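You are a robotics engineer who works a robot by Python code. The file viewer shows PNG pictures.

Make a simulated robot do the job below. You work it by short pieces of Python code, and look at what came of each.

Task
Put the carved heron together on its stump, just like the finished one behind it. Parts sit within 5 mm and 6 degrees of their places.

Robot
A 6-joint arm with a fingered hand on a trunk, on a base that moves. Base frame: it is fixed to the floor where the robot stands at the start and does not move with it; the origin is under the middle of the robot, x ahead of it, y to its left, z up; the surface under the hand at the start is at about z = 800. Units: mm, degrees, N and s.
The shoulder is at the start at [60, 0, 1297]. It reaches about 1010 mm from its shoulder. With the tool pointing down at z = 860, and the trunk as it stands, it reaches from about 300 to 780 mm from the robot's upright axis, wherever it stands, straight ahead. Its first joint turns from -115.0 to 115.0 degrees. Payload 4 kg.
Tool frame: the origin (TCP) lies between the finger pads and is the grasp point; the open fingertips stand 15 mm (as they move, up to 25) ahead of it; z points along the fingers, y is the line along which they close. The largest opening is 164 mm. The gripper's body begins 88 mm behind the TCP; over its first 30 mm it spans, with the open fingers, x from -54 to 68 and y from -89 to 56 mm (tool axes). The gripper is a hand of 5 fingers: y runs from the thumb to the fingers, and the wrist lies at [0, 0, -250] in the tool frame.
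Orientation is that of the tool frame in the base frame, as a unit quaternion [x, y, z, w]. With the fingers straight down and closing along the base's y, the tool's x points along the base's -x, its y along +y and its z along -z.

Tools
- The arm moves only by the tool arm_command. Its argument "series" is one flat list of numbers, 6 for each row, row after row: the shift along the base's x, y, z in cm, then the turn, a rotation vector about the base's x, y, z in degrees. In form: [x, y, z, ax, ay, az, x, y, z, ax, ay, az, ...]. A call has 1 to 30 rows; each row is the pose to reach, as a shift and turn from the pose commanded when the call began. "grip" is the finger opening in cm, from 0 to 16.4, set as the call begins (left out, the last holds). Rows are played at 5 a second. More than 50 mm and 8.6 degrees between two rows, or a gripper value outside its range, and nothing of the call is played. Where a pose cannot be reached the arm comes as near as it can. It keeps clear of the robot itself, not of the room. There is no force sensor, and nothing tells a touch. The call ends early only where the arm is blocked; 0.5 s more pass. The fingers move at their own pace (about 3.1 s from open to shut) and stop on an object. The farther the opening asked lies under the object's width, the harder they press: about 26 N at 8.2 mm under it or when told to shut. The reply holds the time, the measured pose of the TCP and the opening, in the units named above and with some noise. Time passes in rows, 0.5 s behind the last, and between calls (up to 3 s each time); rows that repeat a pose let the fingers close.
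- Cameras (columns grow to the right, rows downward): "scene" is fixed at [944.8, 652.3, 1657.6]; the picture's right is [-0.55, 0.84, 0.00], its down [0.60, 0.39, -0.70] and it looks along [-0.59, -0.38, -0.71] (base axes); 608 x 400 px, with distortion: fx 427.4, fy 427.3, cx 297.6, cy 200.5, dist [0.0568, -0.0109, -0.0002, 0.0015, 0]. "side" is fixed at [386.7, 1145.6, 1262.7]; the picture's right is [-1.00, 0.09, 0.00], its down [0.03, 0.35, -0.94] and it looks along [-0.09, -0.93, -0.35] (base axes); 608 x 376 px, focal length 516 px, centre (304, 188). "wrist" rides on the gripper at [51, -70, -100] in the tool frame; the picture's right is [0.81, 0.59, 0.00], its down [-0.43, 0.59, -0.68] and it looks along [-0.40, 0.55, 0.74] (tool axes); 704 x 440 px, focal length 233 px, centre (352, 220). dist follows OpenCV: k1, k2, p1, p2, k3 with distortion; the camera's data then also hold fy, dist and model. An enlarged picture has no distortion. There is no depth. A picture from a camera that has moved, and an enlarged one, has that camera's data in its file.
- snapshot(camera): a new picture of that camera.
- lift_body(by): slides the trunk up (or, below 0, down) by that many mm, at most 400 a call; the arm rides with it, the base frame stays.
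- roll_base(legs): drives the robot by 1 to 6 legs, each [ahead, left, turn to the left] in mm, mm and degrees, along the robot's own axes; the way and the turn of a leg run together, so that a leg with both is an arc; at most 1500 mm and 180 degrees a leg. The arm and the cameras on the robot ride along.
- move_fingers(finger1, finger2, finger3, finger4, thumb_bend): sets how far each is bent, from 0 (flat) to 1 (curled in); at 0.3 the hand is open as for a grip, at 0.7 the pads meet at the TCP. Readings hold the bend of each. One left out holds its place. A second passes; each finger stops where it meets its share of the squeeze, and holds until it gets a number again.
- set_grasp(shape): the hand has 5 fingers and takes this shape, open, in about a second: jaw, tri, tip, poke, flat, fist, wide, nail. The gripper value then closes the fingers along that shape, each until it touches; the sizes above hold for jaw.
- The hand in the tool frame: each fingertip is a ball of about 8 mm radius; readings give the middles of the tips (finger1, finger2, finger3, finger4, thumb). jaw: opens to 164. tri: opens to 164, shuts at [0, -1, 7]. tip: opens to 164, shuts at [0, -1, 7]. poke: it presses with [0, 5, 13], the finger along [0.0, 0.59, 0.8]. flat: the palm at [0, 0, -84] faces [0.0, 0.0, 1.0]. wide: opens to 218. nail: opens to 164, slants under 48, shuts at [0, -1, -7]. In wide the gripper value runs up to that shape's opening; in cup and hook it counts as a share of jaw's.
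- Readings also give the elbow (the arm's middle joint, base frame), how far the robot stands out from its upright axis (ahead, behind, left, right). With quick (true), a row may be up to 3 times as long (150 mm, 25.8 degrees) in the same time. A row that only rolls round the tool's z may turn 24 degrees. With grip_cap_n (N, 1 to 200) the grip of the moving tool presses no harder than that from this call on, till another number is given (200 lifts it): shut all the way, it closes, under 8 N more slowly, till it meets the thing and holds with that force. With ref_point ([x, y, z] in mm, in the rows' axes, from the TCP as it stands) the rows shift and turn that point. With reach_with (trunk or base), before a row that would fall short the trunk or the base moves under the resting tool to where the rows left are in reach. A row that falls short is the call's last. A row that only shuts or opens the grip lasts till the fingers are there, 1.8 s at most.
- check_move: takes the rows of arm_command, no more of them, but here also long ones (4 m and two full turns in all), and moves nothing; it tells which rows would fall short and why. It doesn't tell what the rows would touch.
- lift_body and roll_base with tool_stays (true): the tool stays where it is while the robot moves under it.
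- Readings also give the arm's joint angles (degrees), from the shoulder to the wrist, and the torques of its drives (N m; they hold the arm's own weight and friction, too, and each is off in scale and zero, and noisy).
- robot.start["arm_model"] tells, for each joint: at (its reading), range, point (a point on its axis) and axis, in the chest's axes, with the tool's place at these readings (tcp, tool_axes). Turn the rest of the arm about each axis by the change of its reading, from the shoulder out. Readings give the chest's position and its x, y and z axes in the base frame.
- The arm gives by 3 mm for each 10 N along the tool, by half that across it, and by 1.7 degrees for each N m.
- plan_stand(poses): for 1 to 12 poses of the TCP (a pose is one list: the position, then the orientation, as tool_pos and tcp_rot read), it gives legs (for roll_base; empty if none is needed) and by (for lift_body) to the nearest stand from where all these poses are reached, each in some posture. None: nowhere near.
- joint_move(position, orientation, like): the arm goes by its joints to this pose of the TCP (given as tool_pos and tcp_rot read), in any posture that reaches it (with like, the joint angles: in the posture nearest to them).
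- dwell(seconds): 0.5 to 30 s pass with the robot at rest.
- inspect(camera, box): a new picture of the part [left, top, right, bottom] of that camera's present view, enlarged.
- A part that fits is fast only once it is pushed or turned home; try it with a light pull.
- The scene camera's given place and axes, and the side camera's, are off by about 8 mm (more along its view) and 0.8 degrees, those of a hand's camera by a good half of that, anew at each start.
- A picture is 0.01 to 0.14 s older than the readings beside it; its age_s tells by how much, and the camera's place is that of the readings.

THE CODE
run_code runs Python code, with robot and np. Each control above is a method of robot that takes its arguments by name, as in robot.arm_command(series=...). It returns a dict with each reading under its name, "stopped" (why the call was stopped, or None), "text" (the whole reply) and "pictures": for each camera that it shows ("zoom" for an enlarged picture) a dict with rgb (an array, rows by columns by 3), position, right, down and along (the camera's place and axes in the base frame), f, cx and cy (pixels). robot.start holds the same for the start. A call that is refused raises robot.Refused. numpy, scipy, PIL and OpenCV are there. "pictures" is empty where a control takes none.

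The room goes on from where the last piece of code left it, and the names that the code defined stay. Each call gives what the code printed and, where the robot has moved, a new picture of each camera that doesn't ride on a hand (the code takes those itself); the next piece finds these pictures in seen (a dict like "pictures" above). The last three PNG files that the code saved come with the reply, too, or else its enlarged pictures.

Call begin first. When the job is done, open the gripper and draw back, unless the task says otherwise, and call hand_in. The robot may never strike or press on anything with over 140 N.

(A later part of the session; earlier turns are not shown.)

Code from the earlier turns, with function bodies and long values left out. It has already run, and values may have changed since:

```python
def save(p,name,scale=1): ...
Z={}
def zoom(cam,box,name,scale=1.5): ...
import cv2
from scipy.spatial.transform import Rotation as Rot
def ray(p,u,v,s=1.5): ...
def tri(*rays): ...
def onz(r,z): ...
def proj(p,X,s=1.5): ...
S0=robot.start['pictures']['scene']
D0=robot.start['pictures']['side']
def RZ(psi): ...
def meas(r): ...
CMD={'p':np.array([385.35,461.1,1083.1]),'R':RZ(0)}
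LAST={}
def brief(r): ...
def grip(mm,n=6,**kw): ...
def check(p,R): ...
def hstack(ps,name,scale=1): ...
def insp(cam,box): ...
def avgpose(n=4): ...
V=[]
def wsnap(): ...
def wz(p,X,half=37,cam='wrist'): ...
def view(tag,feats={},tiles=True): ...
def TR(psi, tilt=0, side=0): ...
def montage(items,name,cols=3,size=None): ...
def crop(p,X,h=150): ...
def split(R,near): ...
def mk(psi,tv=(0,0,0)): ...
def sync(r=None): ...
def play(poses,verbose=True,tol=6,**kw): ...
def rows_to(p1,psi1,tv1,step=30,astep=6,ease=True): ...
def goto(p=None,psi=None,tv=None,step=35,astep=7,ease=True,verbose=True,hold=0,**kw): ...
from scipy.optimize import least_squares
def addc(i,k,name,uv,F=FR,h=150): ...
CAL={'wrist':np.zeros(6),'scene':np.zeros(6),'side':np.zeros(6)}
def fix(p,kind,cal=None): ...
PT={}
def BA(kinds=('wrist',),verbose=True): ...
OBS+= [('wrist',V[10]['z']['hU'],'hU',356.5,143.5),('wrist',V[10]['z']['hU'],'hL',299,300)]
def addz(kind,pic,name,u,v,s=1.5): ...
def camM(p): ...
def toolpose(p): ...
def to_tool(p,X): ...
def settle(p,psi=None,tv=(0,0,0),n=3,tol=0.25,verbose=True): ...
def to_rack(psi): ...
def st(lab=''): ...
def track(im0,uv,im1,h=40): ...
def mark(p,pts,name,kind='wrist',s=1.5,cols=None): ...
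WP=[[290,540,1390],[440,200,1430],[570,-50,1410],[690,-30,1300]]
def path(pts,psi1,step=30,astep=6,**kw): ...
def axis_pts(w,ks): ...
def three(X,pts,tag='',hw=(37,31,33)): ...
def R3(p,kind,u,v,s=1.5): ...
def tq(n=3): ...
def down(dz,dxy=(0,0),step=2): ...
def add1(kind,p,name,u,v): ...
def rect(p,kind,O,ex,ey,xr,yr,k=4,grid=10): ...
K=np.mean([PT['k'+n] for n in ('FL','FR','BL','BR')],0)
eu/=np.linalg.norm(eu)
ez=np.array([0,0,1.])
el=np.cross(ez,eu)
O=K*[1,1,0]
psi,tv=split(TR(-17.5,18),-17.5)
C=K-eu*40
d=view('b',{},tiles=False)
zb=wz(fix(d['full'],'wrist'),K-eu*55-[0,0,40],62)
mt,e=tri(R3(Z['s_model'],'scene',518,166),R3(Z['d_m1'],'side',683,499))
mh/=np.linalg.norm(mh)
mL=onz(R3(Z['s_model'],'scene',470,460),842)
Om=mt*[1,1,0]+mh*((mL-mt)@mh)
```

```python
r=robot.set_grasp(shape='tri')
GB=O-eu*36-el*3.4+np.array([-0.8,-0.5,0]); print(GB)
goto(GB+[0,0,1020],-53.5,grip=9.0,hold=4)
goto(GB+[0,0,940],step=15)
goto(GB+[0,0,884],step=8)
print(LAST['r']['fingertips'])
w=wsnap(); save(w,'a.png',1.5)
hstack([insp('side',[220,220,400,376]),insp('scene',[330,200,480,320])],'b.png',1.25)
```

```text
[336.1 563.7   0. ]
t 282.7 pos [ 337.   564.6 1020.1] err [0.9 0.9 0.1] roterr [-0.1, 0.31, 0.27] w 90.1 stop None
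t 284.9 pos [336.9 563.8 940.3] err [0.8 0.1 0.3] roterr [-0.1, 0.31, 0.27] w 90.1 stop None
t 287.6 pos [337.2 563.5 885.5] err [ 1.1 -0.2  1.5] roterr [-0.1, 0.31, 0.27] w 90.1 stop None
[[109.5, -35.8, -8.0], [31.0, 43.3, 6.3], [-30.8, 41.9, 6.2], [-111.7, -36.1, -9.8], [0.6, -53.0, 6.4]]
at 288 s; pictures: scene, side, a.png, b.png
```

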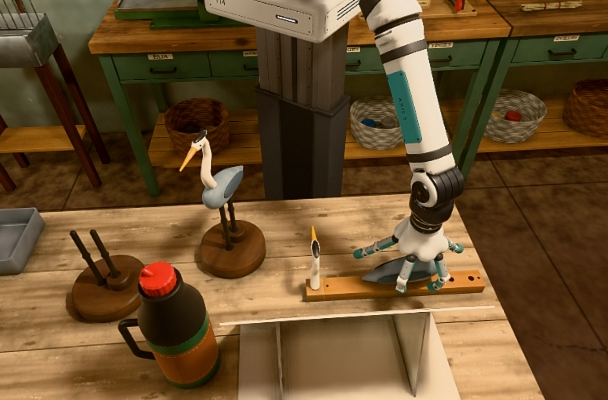

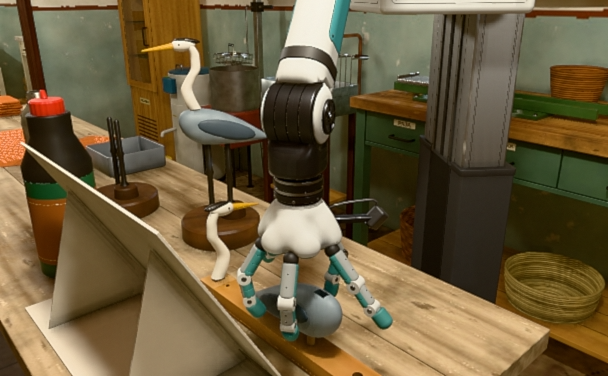

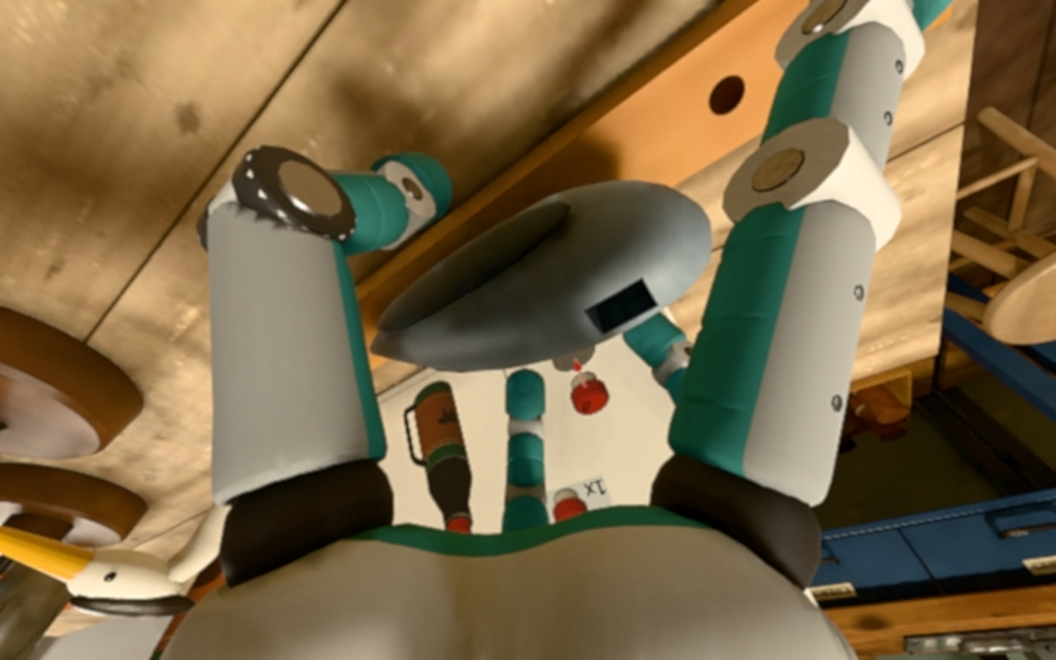

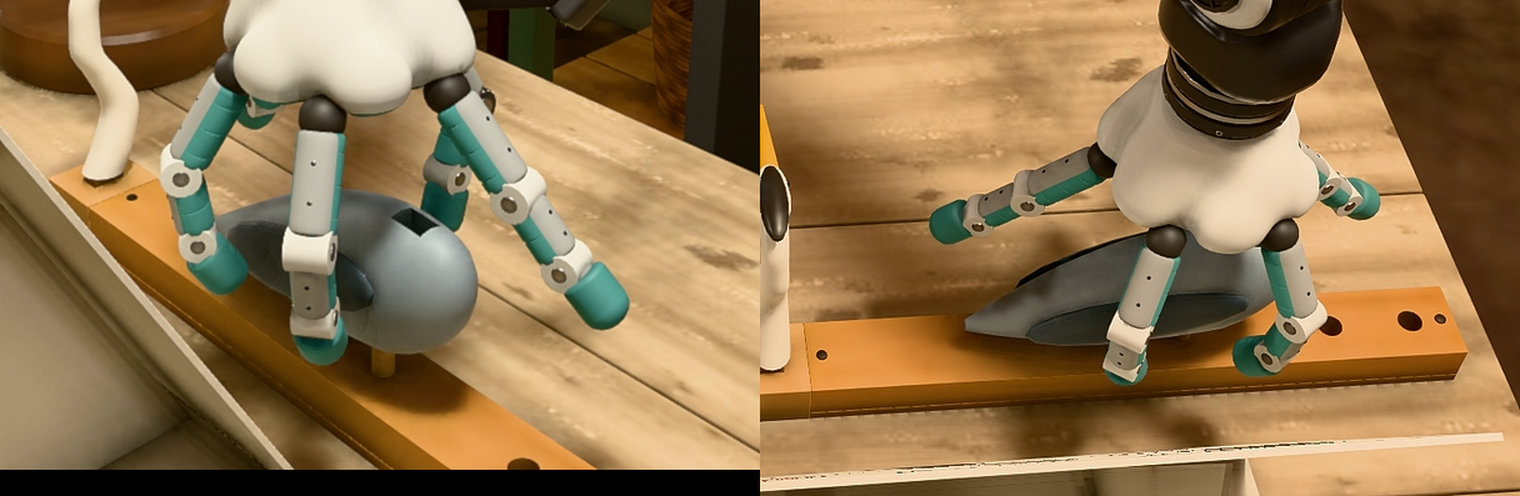

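```python
goto(CMD['p']+[0,0,-1.5])
BOXB=[240,100,496,260]
b0=insp('wrist',BOXB)
r=grip(0,12,grip_cap_n=20); print(r['fingertips'],r['joint torques'])
b1=insp('wrist',BOXB)
KC=[PT['k'+n] for n in ('FL','FR','BR','BL')]
mark(b0,KC,'a.png');mark(b1,KC,'b.png')
hstack([insp('side',[220,220,400,376]),insp('scene',[330,200,480,320])],'c.png',1.25)
```

```text
t 288.0 pos [337.9 563.  883.6] err [ 1.8 -0.7  1.1] roterr [-0.1, 0.31, 0.27] w 90.1 stop None
t 292.2 pos [335.9 564.4 883.8] err [-0.2  0.7  1.3] roterr [-0.1, 0.31, 0.27] w 49.2 stop None
[[87.8, -27.9, 4.9], [16.9, 26.5, 6.2], [-17.4, 26.5, 6.0], [-89.2, -29.0, 4.5], [-0.1, -31.7, 5.9]] [0.41, -29.36, -1.38, -8.73, 0.22, -0.14, -0.44]
at 292 s; pictures: scene, side, a.png, b.png, c.png
```

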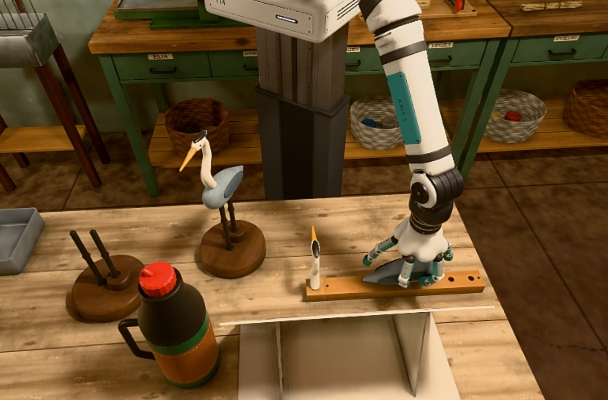

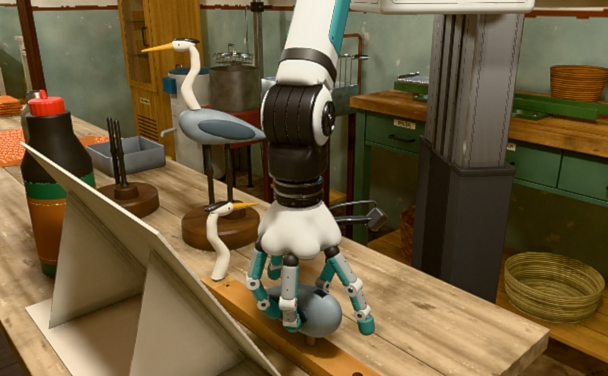

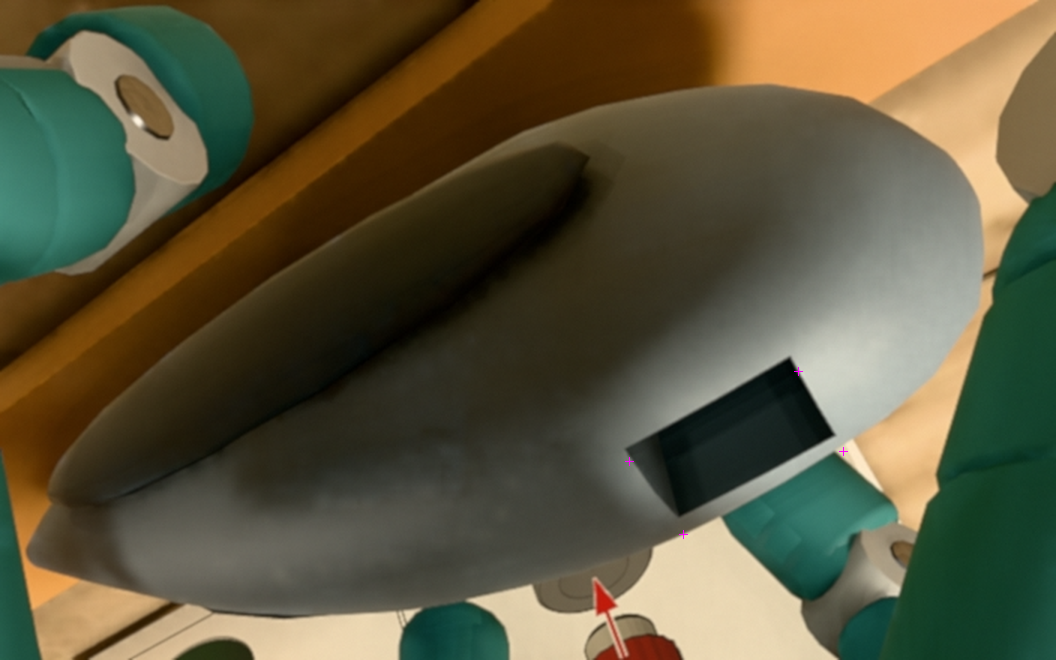

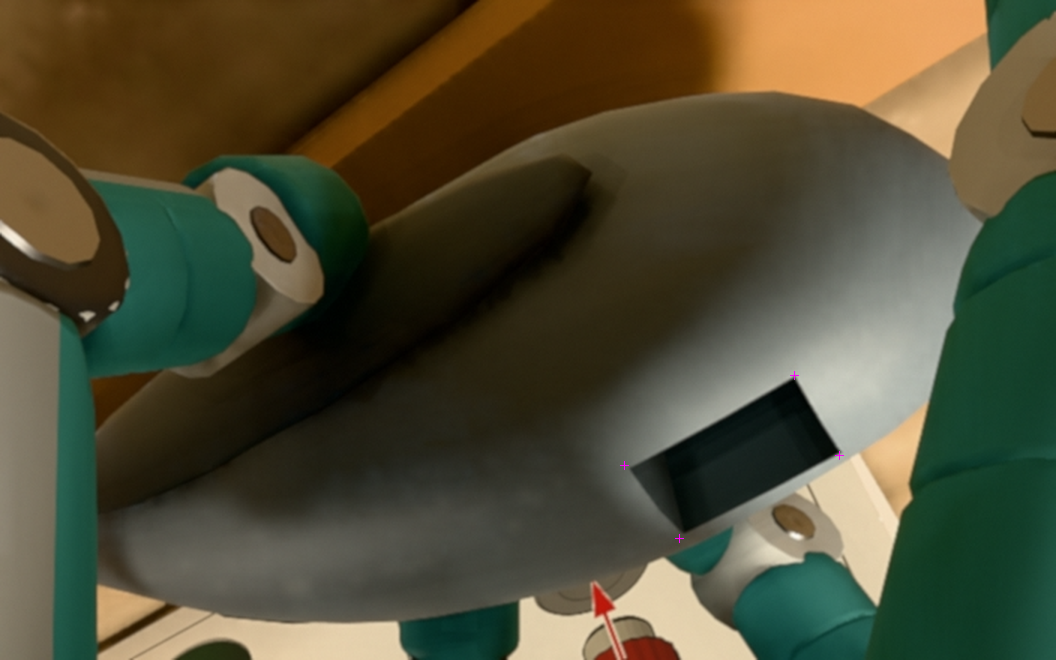

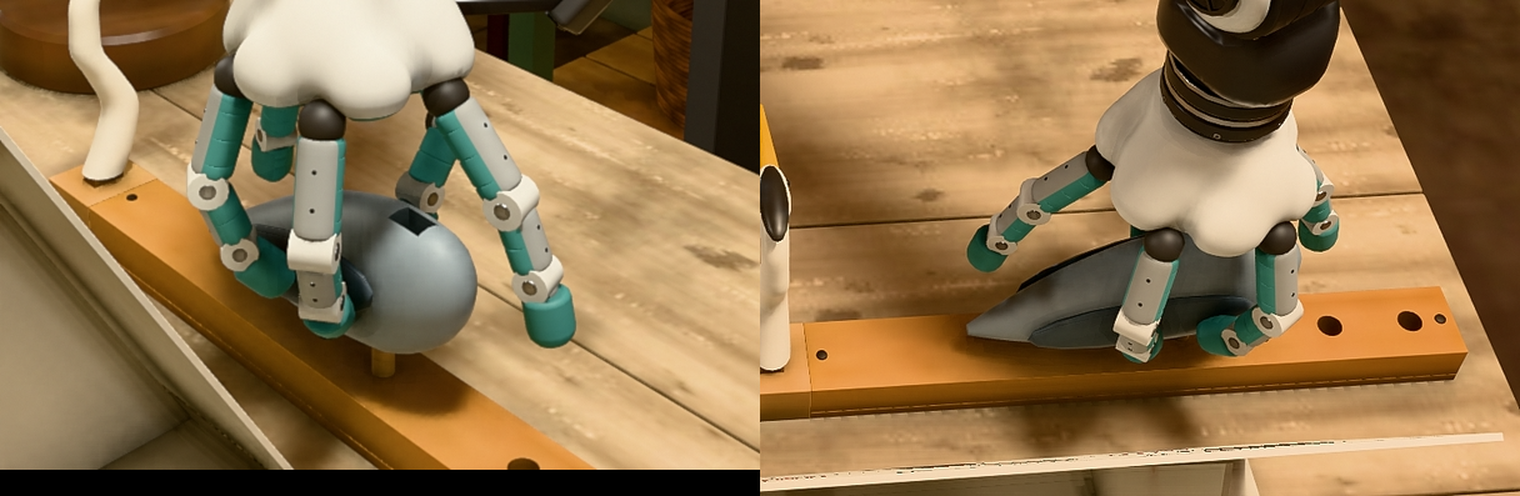

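```python
TG=toolpose(b1); print(TG[0])
for i in range(3):
    r=down(-10,step=2.5)
b2=insp('wrist',BOXB)
goto(CMD['p']+[0,0,50],step=12)
b3=insp('wrist',BOXB)
def intool(pic,Pt): t,R=toolpose(pic); return [t+R.apply(x) for x in Pt]
KT=[to_tool(b1,k) for k in KC]
mark(b3,intool(b3,KT),'a.png')
for b in (b2,b3): print(track(b1['rgb'],(490,303),b['rgb'],85),track(b1['rgb'],(392,116),b['rgb'],25))
hstack([insp('side',[220,180,400,376]),insp('scene',[330,170,480,320])],'b.png',1.25)
save(insp('wrist',[240,0,496,160]),'c.png',1.5)
```

```text
[338.8 564.2 881. ]
cmd z 892.5 pos [337.6 564.8 893.8] err [1.5 1.1 1.3] tq [-0.1, -29.5, -2.33, -8.53, 0.3, -0.07, -0.48] w 50.0 tipz [4.9, 5.7, 5.9, 4.5, 5.4]
cmd z 902.5 pos [337.  562.4 902.4] err [ 0.9 -1.3 -0.1] tq [0.19, -28.87, -2.36, -9.07, 0.27, -0.24, -0.59] w 50.2 tipz [4.9, 5.7, 5.9, 4.5, 5.4]
cmd z 912.5 pos [338.2 563.3 912. ] err [ 2.1 -0.4 -0.5] tq [0.53, -28.6, -1.74, -9.11, 0.28, -0.06, -0.47] w 50.2 tipz [4.9, 5.7, 5.9, 4.5, 5.4]
t 297.2 pos [337.  562.4 962.4] err [ 0.9 -1.3 -0.1] roterr [-0.1, 0.31, 0.27] w 50.3 stop None
(array([485.6, 299.3]), np.float32(0.9446782)) (array([387.1, 111.1]), np.float32(0.9945054))
(array([484.7, 298.9]), np.float32(0.94629776)) (array([387.1, 110.5]), np.float32(0.9944054))
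at 297 s; pictures: scene, side, a.png, b.png, c.png
```

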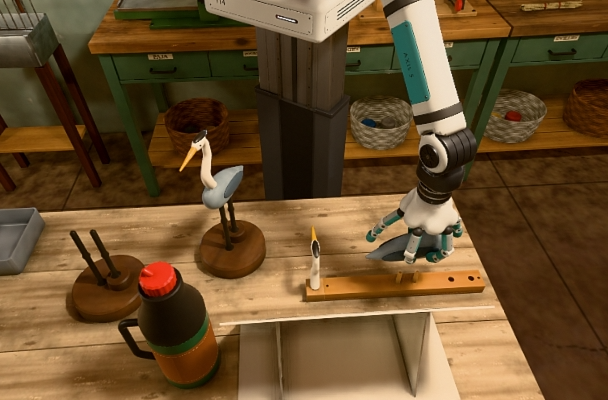

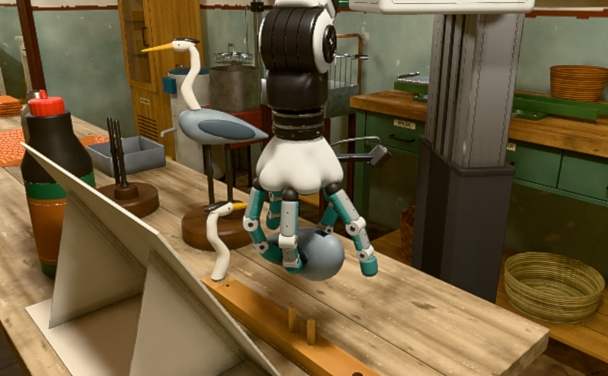

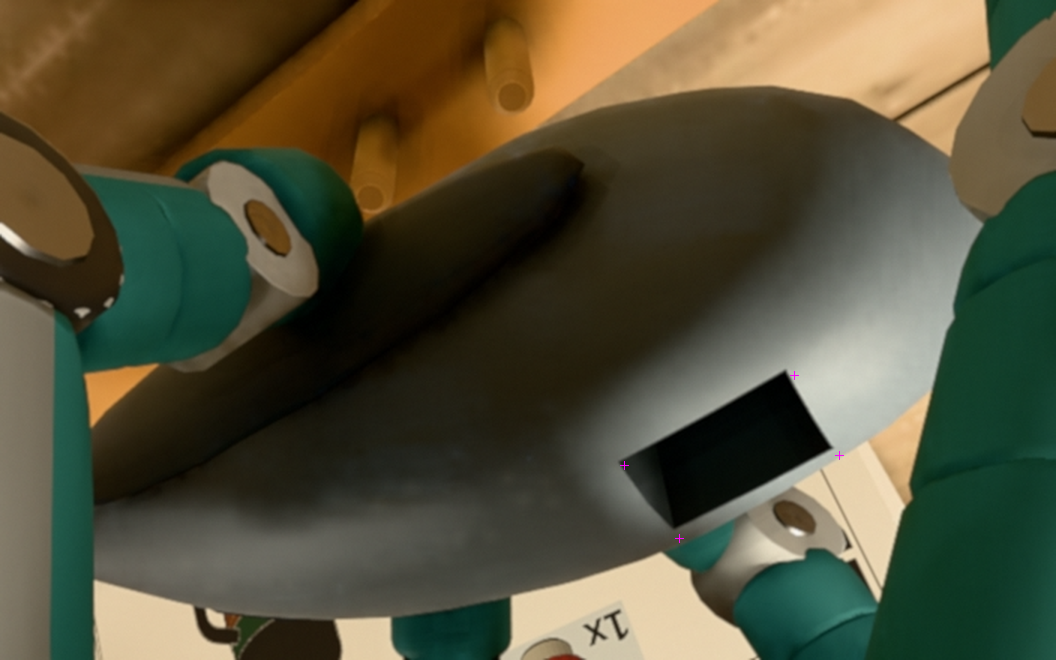

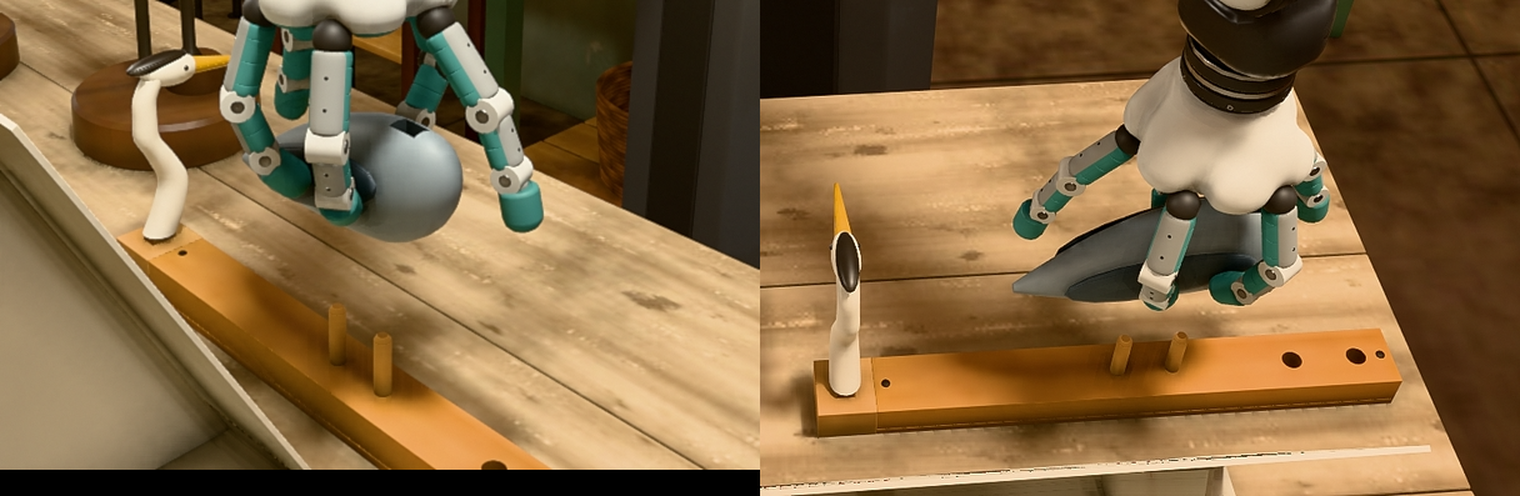

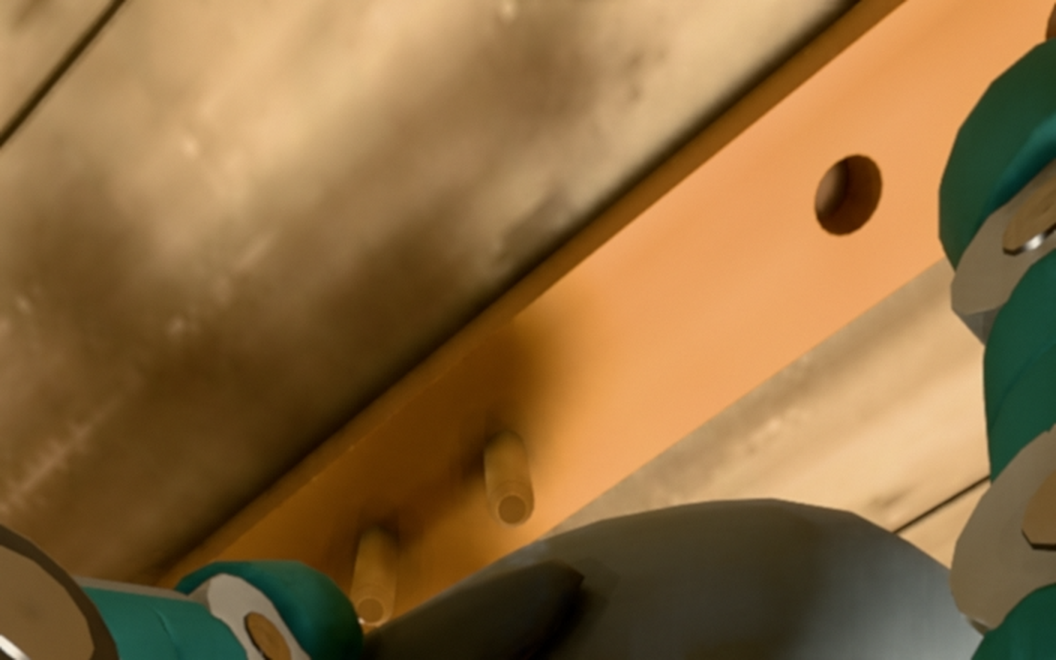

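```python
Dm=O-eu*39+[0,0,866]
Z['d_dow']=wz(fix(D0,'side'),Dm,31,'side'); Z['s_dow']=wz(fix(S0,'scene'),Dm,33,'scene'); Z['w_dow']=wz(fix(wsnap(),'wrist'),Dm)
pts=[O-eu*20+[0,0,866],O-eu*58+[0,0,866]]
mark(Z['w_dow'],pts,'a.png');mark(Z['d_dow'],pts,'b.png','side');mark(Z['s_dow'],pts,'c.png','scene');
```

```text
at 297 s; pictures: a.png, b.png, c.png
```

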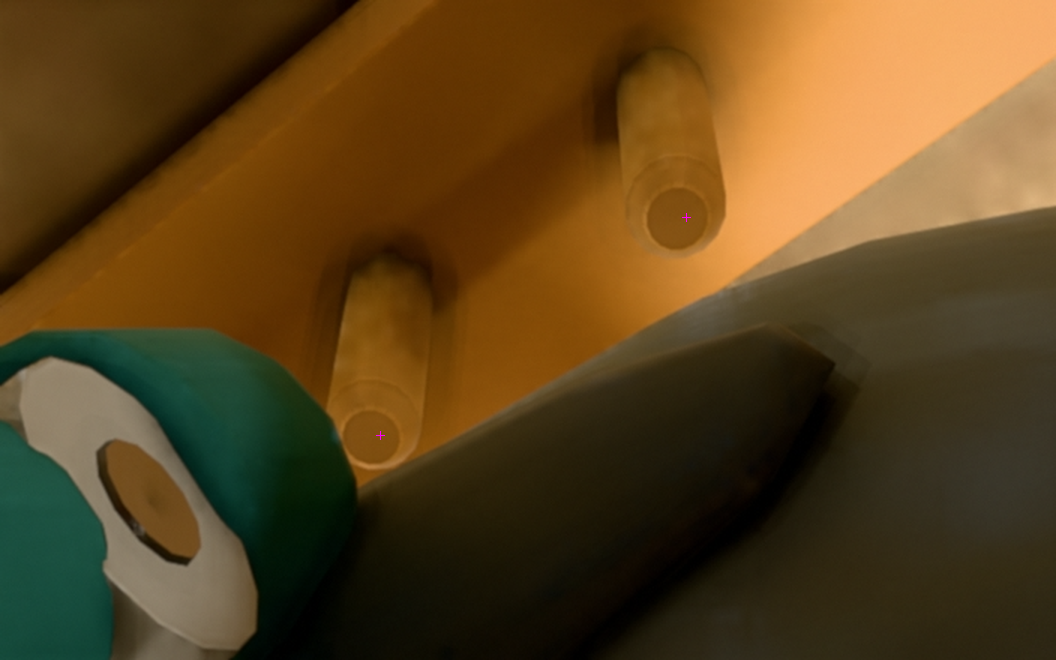

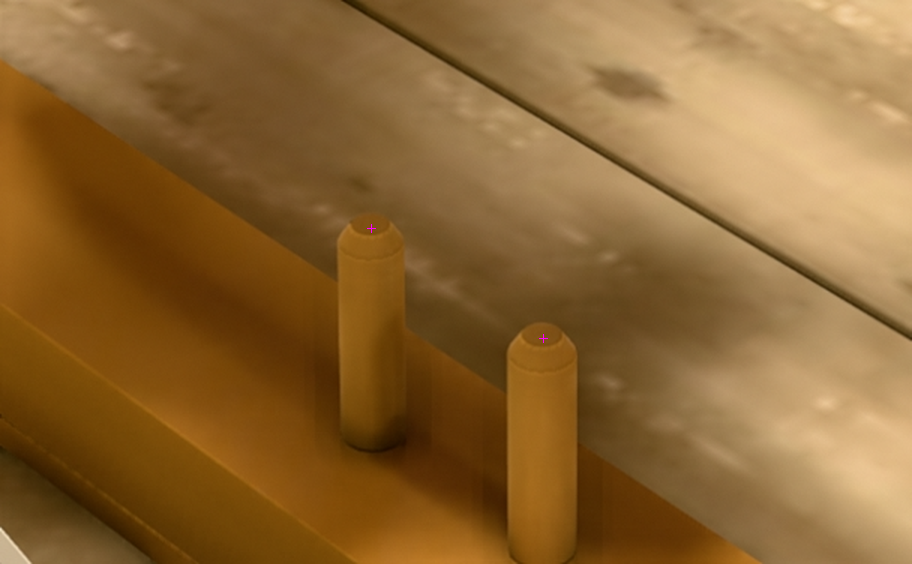

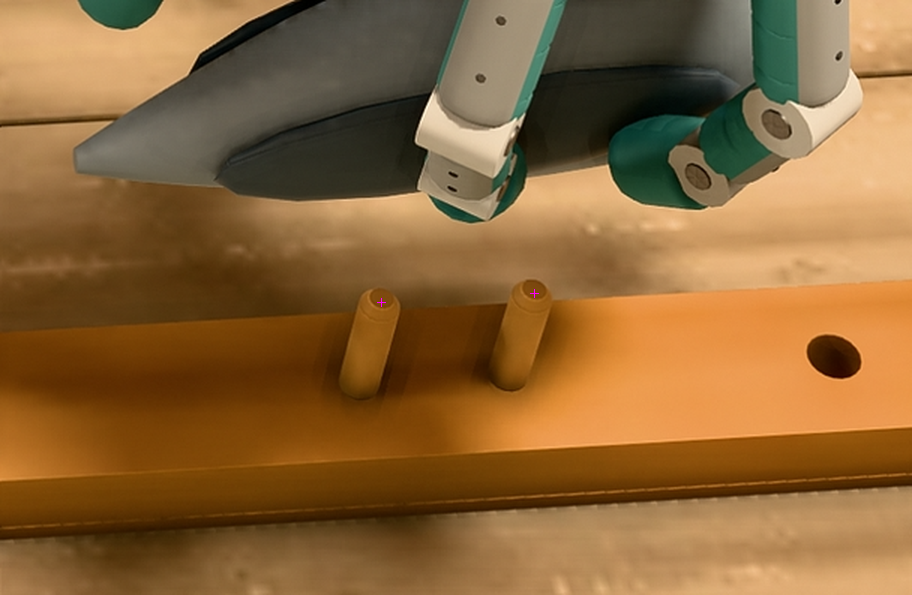

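```python
for kind,pic,n,u,v in [('wrist','w_dow','dF',677,219),('wrist','w_dow','dB',371,437),('side','d_dow','dF',542,335),('side','d_dow','dB',370,224),('scene','s_dow','dF',533,288),('scene','s_dow','dB',380,297)]: addz(kind,pic,n,u,v)
addz('scene','s_neck','tail',768,411.5); addz('side','d_rack','tail',328,328)
# rest-pose features from the view from above (rectified picture: 5 px per mm)
def fromrect(x,y): return proj(fix(Z['w_bodytop'],'wrist'),O+[0,0,882]+eu*(x/5-170)+el*(50-y/5),1)
for n,xy in {'tail':(191,250),'wLF':(858,131),'wRF':(858,375),'kBL':(827,220),'kFL':(925,220),'kFR':(925,284),'kBR':(827,284)}.items(): OBS.append(('wrist',Z['w_bodytop'],n,*fromrect(*xy)))
for n,uv in {'wLF':(588,157),'kFL':(791,356),'kFR':(834,434),'kBR':(679,516),'kBL':(626,450)}.items(): addz('wrist',b0,n,*uv)
addz('side','d_rack','wRF',478,399)
BA(('wrist','scene','side'))
K=np.mean([PT['k'+n] for n in ('FL','FR','BL','BR')],0);O=K*[1,1,0]
for n in ('tail','wLF','wRF','dF','dB'): print(n,np.array([(PT[n]-K)@eu,(PT[n]-K)@el,PT[n][2]]))
Z['d_k']=wz(fix(D0,'side'),K+[0,0,65],31,'side'); mark(Z['d_k'],[PT[n]+[0,0,80] for n in ('kFL','kFR','kBR','kBL','wRF')],'a.png','side')
Z['w_k']=insp('wrist',[340,120,468,240]); mark(Z['w_k'],[],'b.png');
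```

```text
wrist [0.49, 4.42, -3.4, 0.15, 0.38, 0.14] +- [0.16, 0.42, 0.37, 0.05, 0.04, 0.04]
scene [13.14, -2.98, 4.5, 0.3, -0.07, 0.67] +- [2.35, 1.99, 0.52, 0.12, 0.13, 0.03]
side [-0.09, 1.83, -0.97, 0.18, 0.04, 0.13] +- [1.33, 1.21, 2.07, 0.08, 0.1, 0.09]
dB [347.2 543.8 866. ] +- [0.22, 0.23, 0.56] res [0.22, 0.22, 0.15]
dF [324.6 574.5 866. ] +- [0.22, 0.23, 0.57] res [0.35, 0.27, 0.24]
hL [711.2 -14.2 840.8] +- [0.15, 0.17, 0.55] res [1.44, 0.54, 0.27, 0.48, 0.41, 0.34]
hU [688.5  16.2 865.6] +- [0.15, 0.18, 0.53] res [1.5, 0.55, 0.01, 0.32, 0.15, 0.02]
kBL [313.2 580.6 915.1] +- [0.12, 0.11, 0.52] res [0.25, 0.29, 0.74, 0.74, 1.07, 0.63, 0.72, 0.77, 0.24, 0.98, 0.41, 0.29]
kBR [322.5 587.4 915.5] +- [0.12, 0.11, 0.53] res [0.28, 0.18, 0.61, 0.8, 0.29, 0.92, 0.73, 0.53, 0.96, 0.3, 0.98]
kFL [302.8 594.8 914.3] +- [0.12, 0.12, 0.52] res [0.45, 0.43, 0.82, 0.9, 0.77, 0.65, 0.65, 0.56, 0.46, 0.76, 0.39, 0.67]
kFR [312.1 601.6 914.3] +- [0.12, 0.11, 0.52] res [0.44, 0.34, 0.75, 0.6, 0.73, 0.42, 0.87, 0.49, 0.21, 0.25, 0.44, 1.0]
ltop [ 248.4  678.2 1006. ] +- [0.16, 0.16, 0.54] res [1.21, 1.01, 0.19, 0.16, 0.14, 0.15, 0.04]
mbeak [ 582.8  192.1 1175.1] +- [0.59, 0.92, 0.81] res [0.07, 0.07]
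rbeak [388.3 341.5 938.9] +- [0.29, 0.47, 0.63] res [0.14, 0.14]
sA [442.  416.6 829.8] +- [0.24, 0.26, 0.62] res [0.49, 0.34, 1.32, 1.13, 0.19, 0.59]
sB [238.5 692.4 830. ] +- [0.24, 0.22, 0.74] res [0.37, 0.1, 0.5]
stop [274.9 642.3 981.4] +- [0.14, 0.14, 0.52] res [0.7, 1.15, 0.41, 0.82, 0.27, 0.28, 0.27, 1.78, 0.67, 0.25]
tL [ 710.7  -14.7 1015.5] +- [0.21, 0.23, 0.59] res [0.79, 0.82, 0.88, 0.1, 0.06]
tU [ 688.4   15.7 1015.5] +- [0.24, 0.31, 0.59] res [1.04, 1.29, 1.11, 0.57, 0.13]
tail [396.4 477.7 849.2] +- [0.25, 0.27, 0.63] res [0.17, 0.48, 0.29]
wLF [293.7 577.3 890.8] +- [0.24, 0.23, 0.87] res [0.12, 0.12]
wRF [331.9 605.9 889.1] +- [0.23, 0.29, 0.65] res [0.13, 0.14]
rms mm 0.45020799538362877
tail [-141.     0.2  849.2]
wLF [  0.2  23.4 890.8]
wRF [  0.4 -24.3 889.1]
dF [-20.5   0.3 866. ]
dB [-58.6   0.4 866. ]
at 297 s; pictures: a.png, b.png
```

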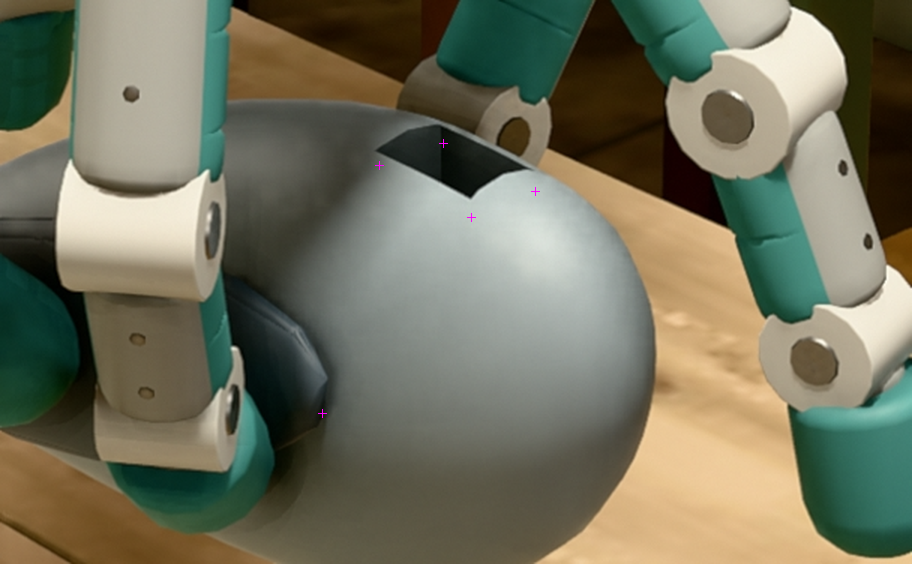

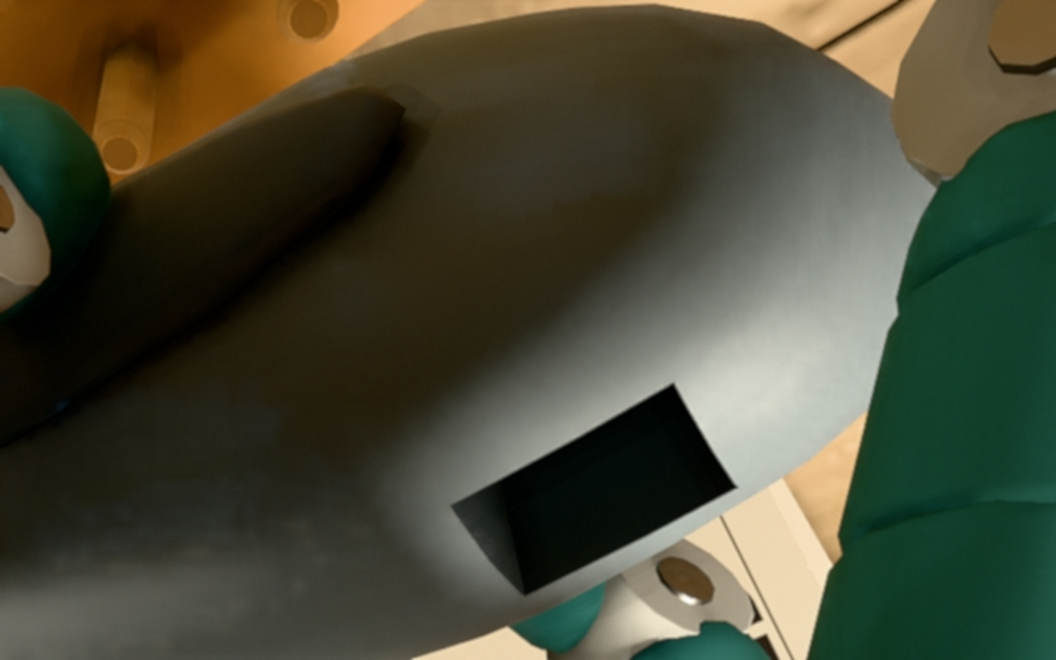

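```python
OBS[:]=[o for o in OBS if o[2]!='wRF']
VO={}
def vkey(p): return tuple(np.round(p['position'],1))
def fixv(p,kind,cal=None,vo=None):
    q=fix(p,kind,cal)
    if kind=='wrist':
        o=(VO if vo is None else vo).get(vkey(p))
        if o is not None:
            Rr=Rot.from_rotvec(o[3:],degrees=True); q['position']=q['position']+o[:3]
            for k in ('right','down','along'): q[k]=Rr.apply(q[k])
    return q
def BA2(verbose=True):
    kinds=('wrist','scene','side'); names=sorted({o[2] for o in OBS}); names=[n for n in names if sum(o[2]==n for o in OBS)>1]; obs=[o for o in OBS if o[2] in names]
    vk=sorted({vkey(o[1]) for o in obs if o[0]=='wrist'})
    X0=[PT[n] if n in PT else tri(*[ray(fix(o[1],o[0]),o[3],o[4],1) for o in obs if o[2]==n])[0] for n in names]
    nv=len(vk); Ms=[camM(o[1]) for o in obs]
    M=np.array(Ms); C=np.array([o[1]['position'] for o in obs],float); ki=np.array([kinds.index(o[0]) for o in obs]); vi=np.array([vk.index(vkey(o[1])) if o[0]=='wrist' else nv for o in obs]); ni=np.array([names.index(o[2]) for o in obs])
    xy=np.array([[(o[3]-o[1]['cx'])/o[1]['f'],(o[4]-o[1]['cy'])/o[1]['f']] for o in obs])
    def res(x,raw=False):
        c=x[:18].reshape(3,6); v=np.vstack([x[18:18+6*nv].reshape(-1,6),np.zeros(6)]); P=x[18+6*nv:].reshape(-1,3)
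        Mc=Rot.from_rotvec(v[vi,3:],degrees=True).as_matrix()@M@Rot.from_rotvec(c[ki,3:],degrees=True).as_matrix()
        Cc=C+np.einsum('nij,nj->ni',M,c[ki,:3])+v[vi,:3]
        Y=np.einsum('nji,nj->ni',Mc,P[ni]-Cc); e=Y[:,:2]-xy*Y[:,2:]
        if raw: return e
        return np.r_[(e/np.where(ki==0,0.18,0.25)[:,None]).ravel(),(c/np.array([[5,5,5,.5,.5,.5],[8,8,8,.8,.8,.8],[8,8,8,.8,.8,.8]])).ravel(),(v[:-1]/[.6,.6,.6,.06,.06,.06]).ravel()]
    s=least_squares(res,np.r_[np.concatenate([CAL[k] for k in kinds]),np.zeros(6*nv),np.ravel(X0)],loss='soft_l1',f_scale=2.5)
    x=s.x; sd=np.sqrt(np.diag(np.linalg.inv(s.jac.T@s.jac))); e=res(x,True)
    for i,k in enumerate(kinds): CAL[k]=x[6*i:6*i+6]; print(k,CAL[k].round(2).tolist(),'+-',sd[6*i:6*i+6].round(2).tolist())
    VO.update(dict(zip(vk,x[18:18+6*nv].reshape(-1,6)))); PT.update(dict(zip(names,x[18+6*nv:].reshape(-1,3))))
    if verbose:
        for j,n in enumerate(names): print(n,PT[n],'res',[round(float(np.hypot(*e[i])),2) for i,o in enumerate(obs) if o[2]==n])
    print('rms',np.sqrt((e**2).mean()),'view offs sd',x[18:18+6*nv].reshape(-1,6).std(0).round(2).tolist())
BA2()
K=np.mean([PT['k'+n] for n in ('FL','FR','BL','BR')],0);O=K*[1,1,0]
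eu=PT['sB']-PT['sA']; eu[2]=0; eu/=np.linalg.norm(eu); el=np.cross(ez,eu)
BM={n:np.array([(PT[n]-K)@eu,(PT[n]-K)@el,PT[n][2]-K[2]]) for n in ('kFL','kFR','kBL','kBR','tail','wLF','dF','dB')}; print(BM)
def fitpose(model,obs,x0,prior=None):
    # obs: (corrected picture, name, u, v, scale); x = position, rotation vector (deg) after x0's yaw
    p0,Rb=x0
    def res(x):
        R=Rot.from_rotvec(x[3:],degrees=True)*Rb; out=[]
        for q,n,u,v,s in obs:
            X=p0+x[:3]+R.apply(model[n]); d=(X-q['position'])@q['along']; out+=list((proj(q,X,s)-[u+.5,v+.5])/s*d/q['f'])
        return np.r_[out,x/np.array(prior or [20,20,20,10,10,10])*0.2]
    s=least_squares(res,np.zeros(6)); sd=0.25*np.sqrt(np.diag(np.linalg.inv(s.jac.T@s.jac)))
    print('fit',s.x.round(2).tolist(),'+-',sd.round(2).tolist(),'res',np.hypot(*s.fun[:-6].reshape(-1,2).T).round(2).tolist())
    return p0+s.x[:3],Rot.from_rotvec(s.x[3:],degrees=True)*Rb
qw=fixv(Z['w_k'],'wrist'); qs=fixv(Z['d_k'],'side'); qc=fixv(Z['s_dow'],'scene'); print(vkey(Z['w_k']) in VO)
WOBS=[('kFL',674,383),('kFR',737,487),('kBR',526,595),('kBL',451,505),('wLF',405,109)]
obs=[(qw,n,u,v,1.5) for n,u,v in WOBS]+[(qs,n,u,v,1.5) for n,u,v in [('kFL',530,169),('kFR',471,198),('kBL',439,125),('kBR',376,150)]]+[(qc,'tail',76,159.5,1.5)]
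Rb0=Rot.from_matrix(np.array([eu,el,ez]).T)
pb,Rb=fitpose(BM,obs,(K+[0,0,80],Rb0))
def toolv(p):
    t,R=toolpose(p); o=VO.get(vkey(p),np.zeros(6)); Rr=Rot.from_rotvec(o[3:],degrees=True); c=np.array(p['position'])
    return c+o[:3]+Rr.apply(t-c),Rr*R
t,R=toolv(Z['w_k']); print('tool',t,CMD['p'])
BT=(R.inv().apply(pb-t),R.inv()*Rb)
for n in ('dF','dB'): print(n,BT[0]+BT[1].apply(BM[n]), pb+Rb.apply(BM[n])-PT[n])
```

```text
wrist [0.78, 2.59, -2.53, -0.03, 0.26, 0.32] +- [0.27, 1.14, 1.3, 0.06, 0.07, 0.07]
scene [14.39, 0.77, 5.06, 0.46, -0.13, 0.67] +- [2.28, 2.44, 1.31, 0.13, 0.12, 0.05]
side [0.84, 5.09, 1.24, 0.3, -0.02, 0.07] +- [1.44, 2.16, 2.22, 0.1, 0.1, 0.11]
dB [346.8 543.9 864.3] res [0.02, 0.05, 0.06]
dF [324.2 574.6 864.4] res [0.06, 0.11, 0.11]
hL [711.3 -14.4 839.4] res [0.02, 0.05, 0.06, 0.03, 0.08, 0.23]
hU [688.7  16.2 864.2] res [0.07, 0.06, 0.05, 0.09, 0.04, 0.17]
kBL [313.2 580.7 913.8] res [0.04, 0.15, 0.05, 0.12, 0.15, 0.1, 0.06, 0.21, 0.12, 1.35, 0.15, 0.19]
kBR [322.6 587.5 913.9] res [0.05, 0.09, 0.03, 0.04, 0.11, 0.17, 0.05, 0.35, 1.22, 0.03, 0.17]
kFL [302.8 594.9 912.8] res [0.07, 0.1, 0.06, 0.14, 0.03, 0.09, 0.06, 0.04, 0.53, 0.57, 0.11, 0.02]
kFR [312.1 601.7 912.8] res [0.08, 0.06, 0.09, 0.19, 0.09, 0.1, 0.13, 0.07, 0.16, 0.18, 0.1, 0.26]
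ltop [ 248.3  678.6 1004.3] res [0.09, 0.05, 0.17, 0.09, 0.25, 0.13, 0.17]
mbeak [ 582.9  192.4 1173.1] res [0.06, 0.06]
rbeak [388.1 341.7 937.3] res [0.2, 0.19]
sA [441.1 416.7 828.6] res [0.09, 0.08, 0.07, 0.06, 0.03, 0.09]
sB [238.4 692.4 828.7] res [0.1, 0.07, 0.36]
stop [274.9 642.6 979.4] res [0.04, 0.09, 0.12, 0.12, 0.02, 0.05, 0.27, 0.09, 0.51, 0.29]
tL [ 710.8  -14.4 1014. ] res [0.09, 0.17, 0.24, 0.31, 0.06]
tU [ 688.6   15.9 1013.8] res [0.14, 0.23, 0.29, 0.43, 0.14]
tail [396.1 477.5 847.6] res [0.34, 0.4, 0.19]
wLF [293.9 577.4 889.8] res [0.08, 0.08]
rms 0.172133029605069 view offs sd [0.39, 0.49, 0.45, 0.02, 0.02, 0.02]
{'kFL': array([ 8.8,  5.8, -0.5]), 'kFR': array([ 8.8, -5.8, -0.5]), 'kBL': array([-8.8,  5.8,  0.5]), 'kBR': array([-8.8, -5.8,  0.6]), 'tail': array([-141. ,    0.2,  -65.8]), 'wLF': array([  0. ,  23.3, -23.5]), 'dF': array([-20.3,   0.5, -48.9]), 'dB': array([-58.3,   0.6, -49. ])}
True
fit [-0.28, -1.93, 1.27, 0.48, 3.12, 0.38] +- [0.1, 0.11, 0.11, 0.33, 0.62, 0.28] res [0.45, 0.23, 0.25, 0.22, 0.2, 0.51, 0.1, 0.21, 0.32, 0.25]
tool [337.3 562.1 963.7] [336.1 563.7 962.5]
dF [18.3 -6.1 18.9] [-2.9 -1.4 80.6]
dB [-19.7  -6.2  20.3] [-2.7 -1.3 79.1]
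at 297 s; pictures: none, as the robot has not moved
```

```python
def bodyco(X): return np.array([(X-K)@eu,(X-K)@el,X[2]-K[2]])
def Rv(p,kind,u,v,s=1.5): return ray(fixv(p,kind),u+.5,v+.5,s)
def fr(x,y):  # pixels of the rectified top view (made with the earlier calibration; use stored mapping)
    A=[o for o in OBS if o[1] is Z['w_bodytop']]; src={'tail':(191,250),'wLF':(858,131),'kBL':(827,220),'kFL':(925,220),'kFR':(925,284),'kBR':(827,284)}
    H,_=cv2.findHomography(np.array([src[o[2]] for o in A],float),np.array([[o[3],o[4]] for o in A],float),0); q=H@[x,y,1]; return q[:2]/q[2]
X,e=tri(ray(fixv(Z['w_bodytop'],'wrist'),*fr(319,181),1),Rv(b0,'wrist',49,497)); print(bodyco(X),e)
BM['wLB']=bodyco(X); BM['wRB']=BM['wLB']*[1,-1,1]; BM['wRF']=BM['wLF']*[1,-1,1]
def bpts(pb,Rb,names): return [pb+Rb.apply(BM[n]) for n in names]
N=['kFL','kFR','kBR','kBL','tail','wLF','wRF','wLB','wRB']
mark(Z['d_k'],bpts(pb,Rb,N),'a.png','side');mark(Z['s_dow'],bpts(pb,Rb,N),'b.png','scene');mark(Z['d_body'],bpts(K,Rb0,N),'c.png','side');
```

```text
[-109.5   14.7  -48.8] [0. 0.]
at 297 s; pictures: a.png, b.png, c.png
```

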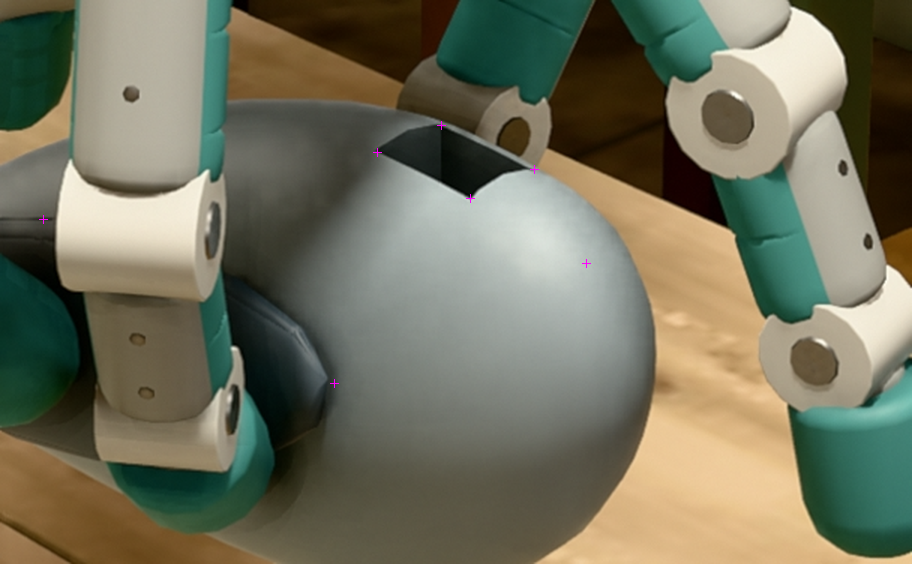

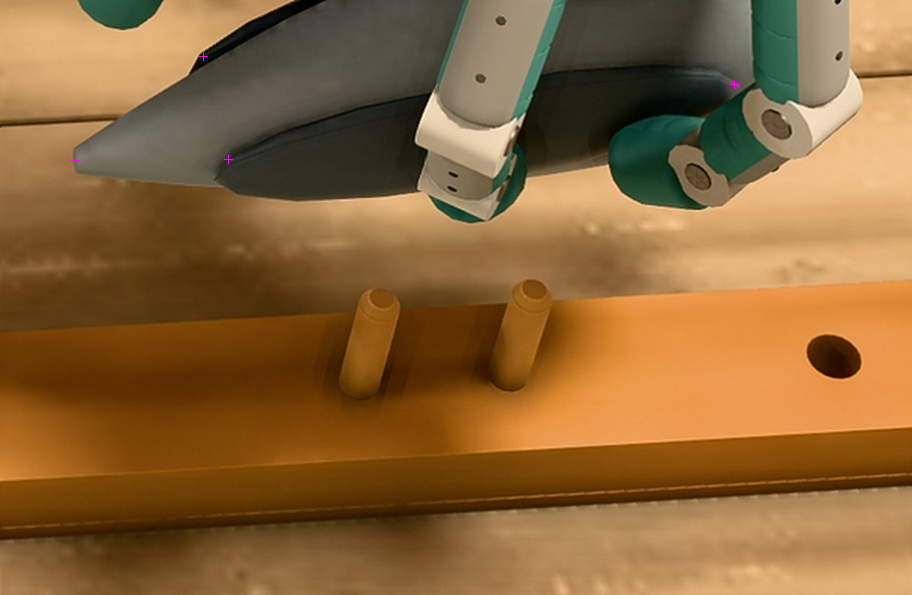

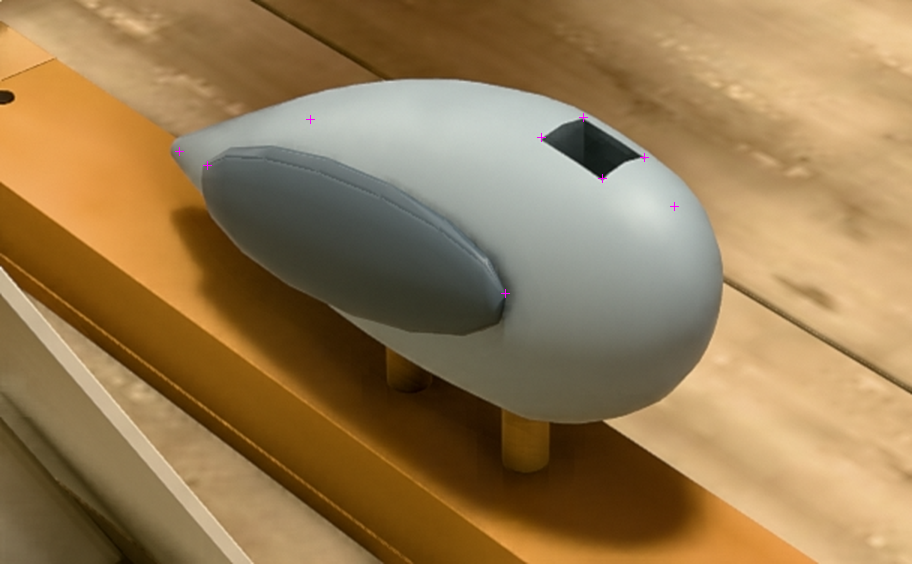

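```python
OBS[:]=[o for o in OBS if not(o[1] is Z['d_rack'] and o[2] in('kFL','kFR','kBL','kBR','tail'))]
for n,uv in {'kFL':(642,157),'kFR':(603,178),'kBR':(543,138),'kBL':(583,119),'wRF':(505,294),'tail':(177,151)}.items(): addz('side',Z['d_body'],n,*uv)
OBS.append(('wrist',Z['w_bodytop'],'wRF',*fr(858,375)))
BA2(False)
K=np.mean([PT['k'+n] for n in ('FL','FR','BL','BR')],0);O=K*[1,1,0]
eu=PT['sB']-PT['sA']; eu[2]=0; eu/=np.linalg.norm(eu); el=np.cross(ez,eu); Rb0=Rot.from_matrix(np.array([eu,el,ez]).T)
BM={n:bodyco(PT[n]) for n in ('kFL','kFR','kBL','kBR','tail','wLF','wRF','dF','dB')}; print(BM)
qw=fixv(Z['w_k'],'wrist'); qs=fixv(Z['d_k'],'side'); qc=fixv(Z['s_dow'],'scene')
obs=[(qw,n,u,v,1.5) for n,u,v in WOBS]+[(qs,n,u,v,1.5) for n,u,v in [('kFL',530,169),('kFR',471,198),('kBL',439,125),('kBR',376,150),('wRF',328,380)]]+[(qc,'tail',76,159.5,1.5)]
pb,Rb=fitpose(BM,obs,(K+[0,0,80],Rb0))
t,R=toolv(Z['w_k']); BT=(R.inv().apply(pb-t),R.inv()*Rb)
for n in ('dF','dB'): print(n,BT[0]+BT[1].apply(BM[n]))
# goal
es=PT['tL']-PT['tU']; print(es,np.linalg.norm(es)); es2=PT['hL']-PT['hU']; es=es*[1,1,0]+es2*[1,1,0]; es/=np.linalg.norm(es)
Rs=Rot.from_matrix(np.array([es,np.cross(ez,es),ez]).T); print(np.degrees(np.arctan2(es[1],es[0])))
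Tm=(PT['tL']+PT['tU'])/2; dm=(BM['dF']+BM['dB'])/2
Rg=Rs*BT[1].inv(); pg=Tm-Rg.apply(BT[0]+BT[1].apply(dm)); psig,tvg=split(Rg,-233); print(pg,psig,tvg)
goto(CMD['p']+[0,0,280],step=25,verbose=False)
path([[330,500,1340],[440,200,1400],[570,-50,1380],[690,-20,1280]],psig,step=25,astep=4.5)
goto(pg+[-1.2,0.3,66],psig,tvg,step=20)
w=wsnap(); k2=insp('wrist',[340,120,468,240]); print(track(Z['w_k']['rgb'],(397,325),k2['rgb'],105),track(Z['w_k']['rgb'],(270,73),k2['rgb'],30))
save(w,'a.png',1.5)
hstack([wz(fix(D0,'side'),Tm+[0,0,50],55,'side'),wz(fix(S0,'scene'),Tm+[0,0,50],60,'scene')],'b.png',1.25)
```

```text
wrist [0.73, 2.67, -2.62, -0.02, 0.29, 0.28] +- [0.26, 1.14, 1.3, 0.06, 0.07, 0.07]
scene [14.84, 0.04, 5.13, 0.42, -0.16, 0.68] +- [2.28, 2.39, 1.3, 0.13, 0.12, 0.05]
side [1.33, 4.54, 1.5, 0.26, -0.05, 0.12] +- [1.4, 2.13, 2.17, 0.1, 0.1, 0.11]
rms 0.12533223927981987 view offs sd [0.38, 0.49, 0.44, 0.02, 0.02, 0.02]
{'kFL': array([ 8.8,  5.8, -0.5]), 'kFR': array([ 8.8, -5.8, -0.5]), 'kBL': array([-8.8,  5.8,  0.6]), 'kBR': array([-8.8, -5.8,  0.4]), 'tail': array([-141. ,    0.1,  -65.6]), 'wLF': array([  0. ,  23.3, -23.5]), 'wRF': array([  0. , -23.8, -23.3]), 'dF': array([-20.3,   0.6, -48.9]), 'dB': array([-58.3,   0.6, -48.9])}
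fit [-0.4, -1.97, 1.38, 0.8, 2.3, 0.2] +- [0.1, 0.11, 0.1, 0.26, 0.4, 0.23] res [0.37, 0.2, 0.29, 0.18, 0.31, 0.48, 0.17, 0.21, 0.26, 0.12, 0.35]
dF [18.1 -5.6 18.6]
dB [-19.9  -5.8  19.8]
[ 22.3 -30.4   0.2] 37.67140731061531
-53.625397396312124
[ 696.3   -3.6 1033.3] -233.3906314800525 [0.8 2.  0. ]
t 311.1 pos [ 691.1  -19.  1280.8] err [1.1 1.  0.8] roterr [0.0, 0.0, -0.1] w 49.7 stop None
t 314.3 pos [ 696.1   -2.6 1100. ] err [1.  0.7 0.7] roterr [-0.03, -0.29, -0.1] w 49.7 stop None
(array([471.3, 153.1]), np.float32(0.5503695)) (array([514. ,  31.1]), np.float32(0.90913224))
at 314 s; pictures: scene, side, a.png, b.png
```

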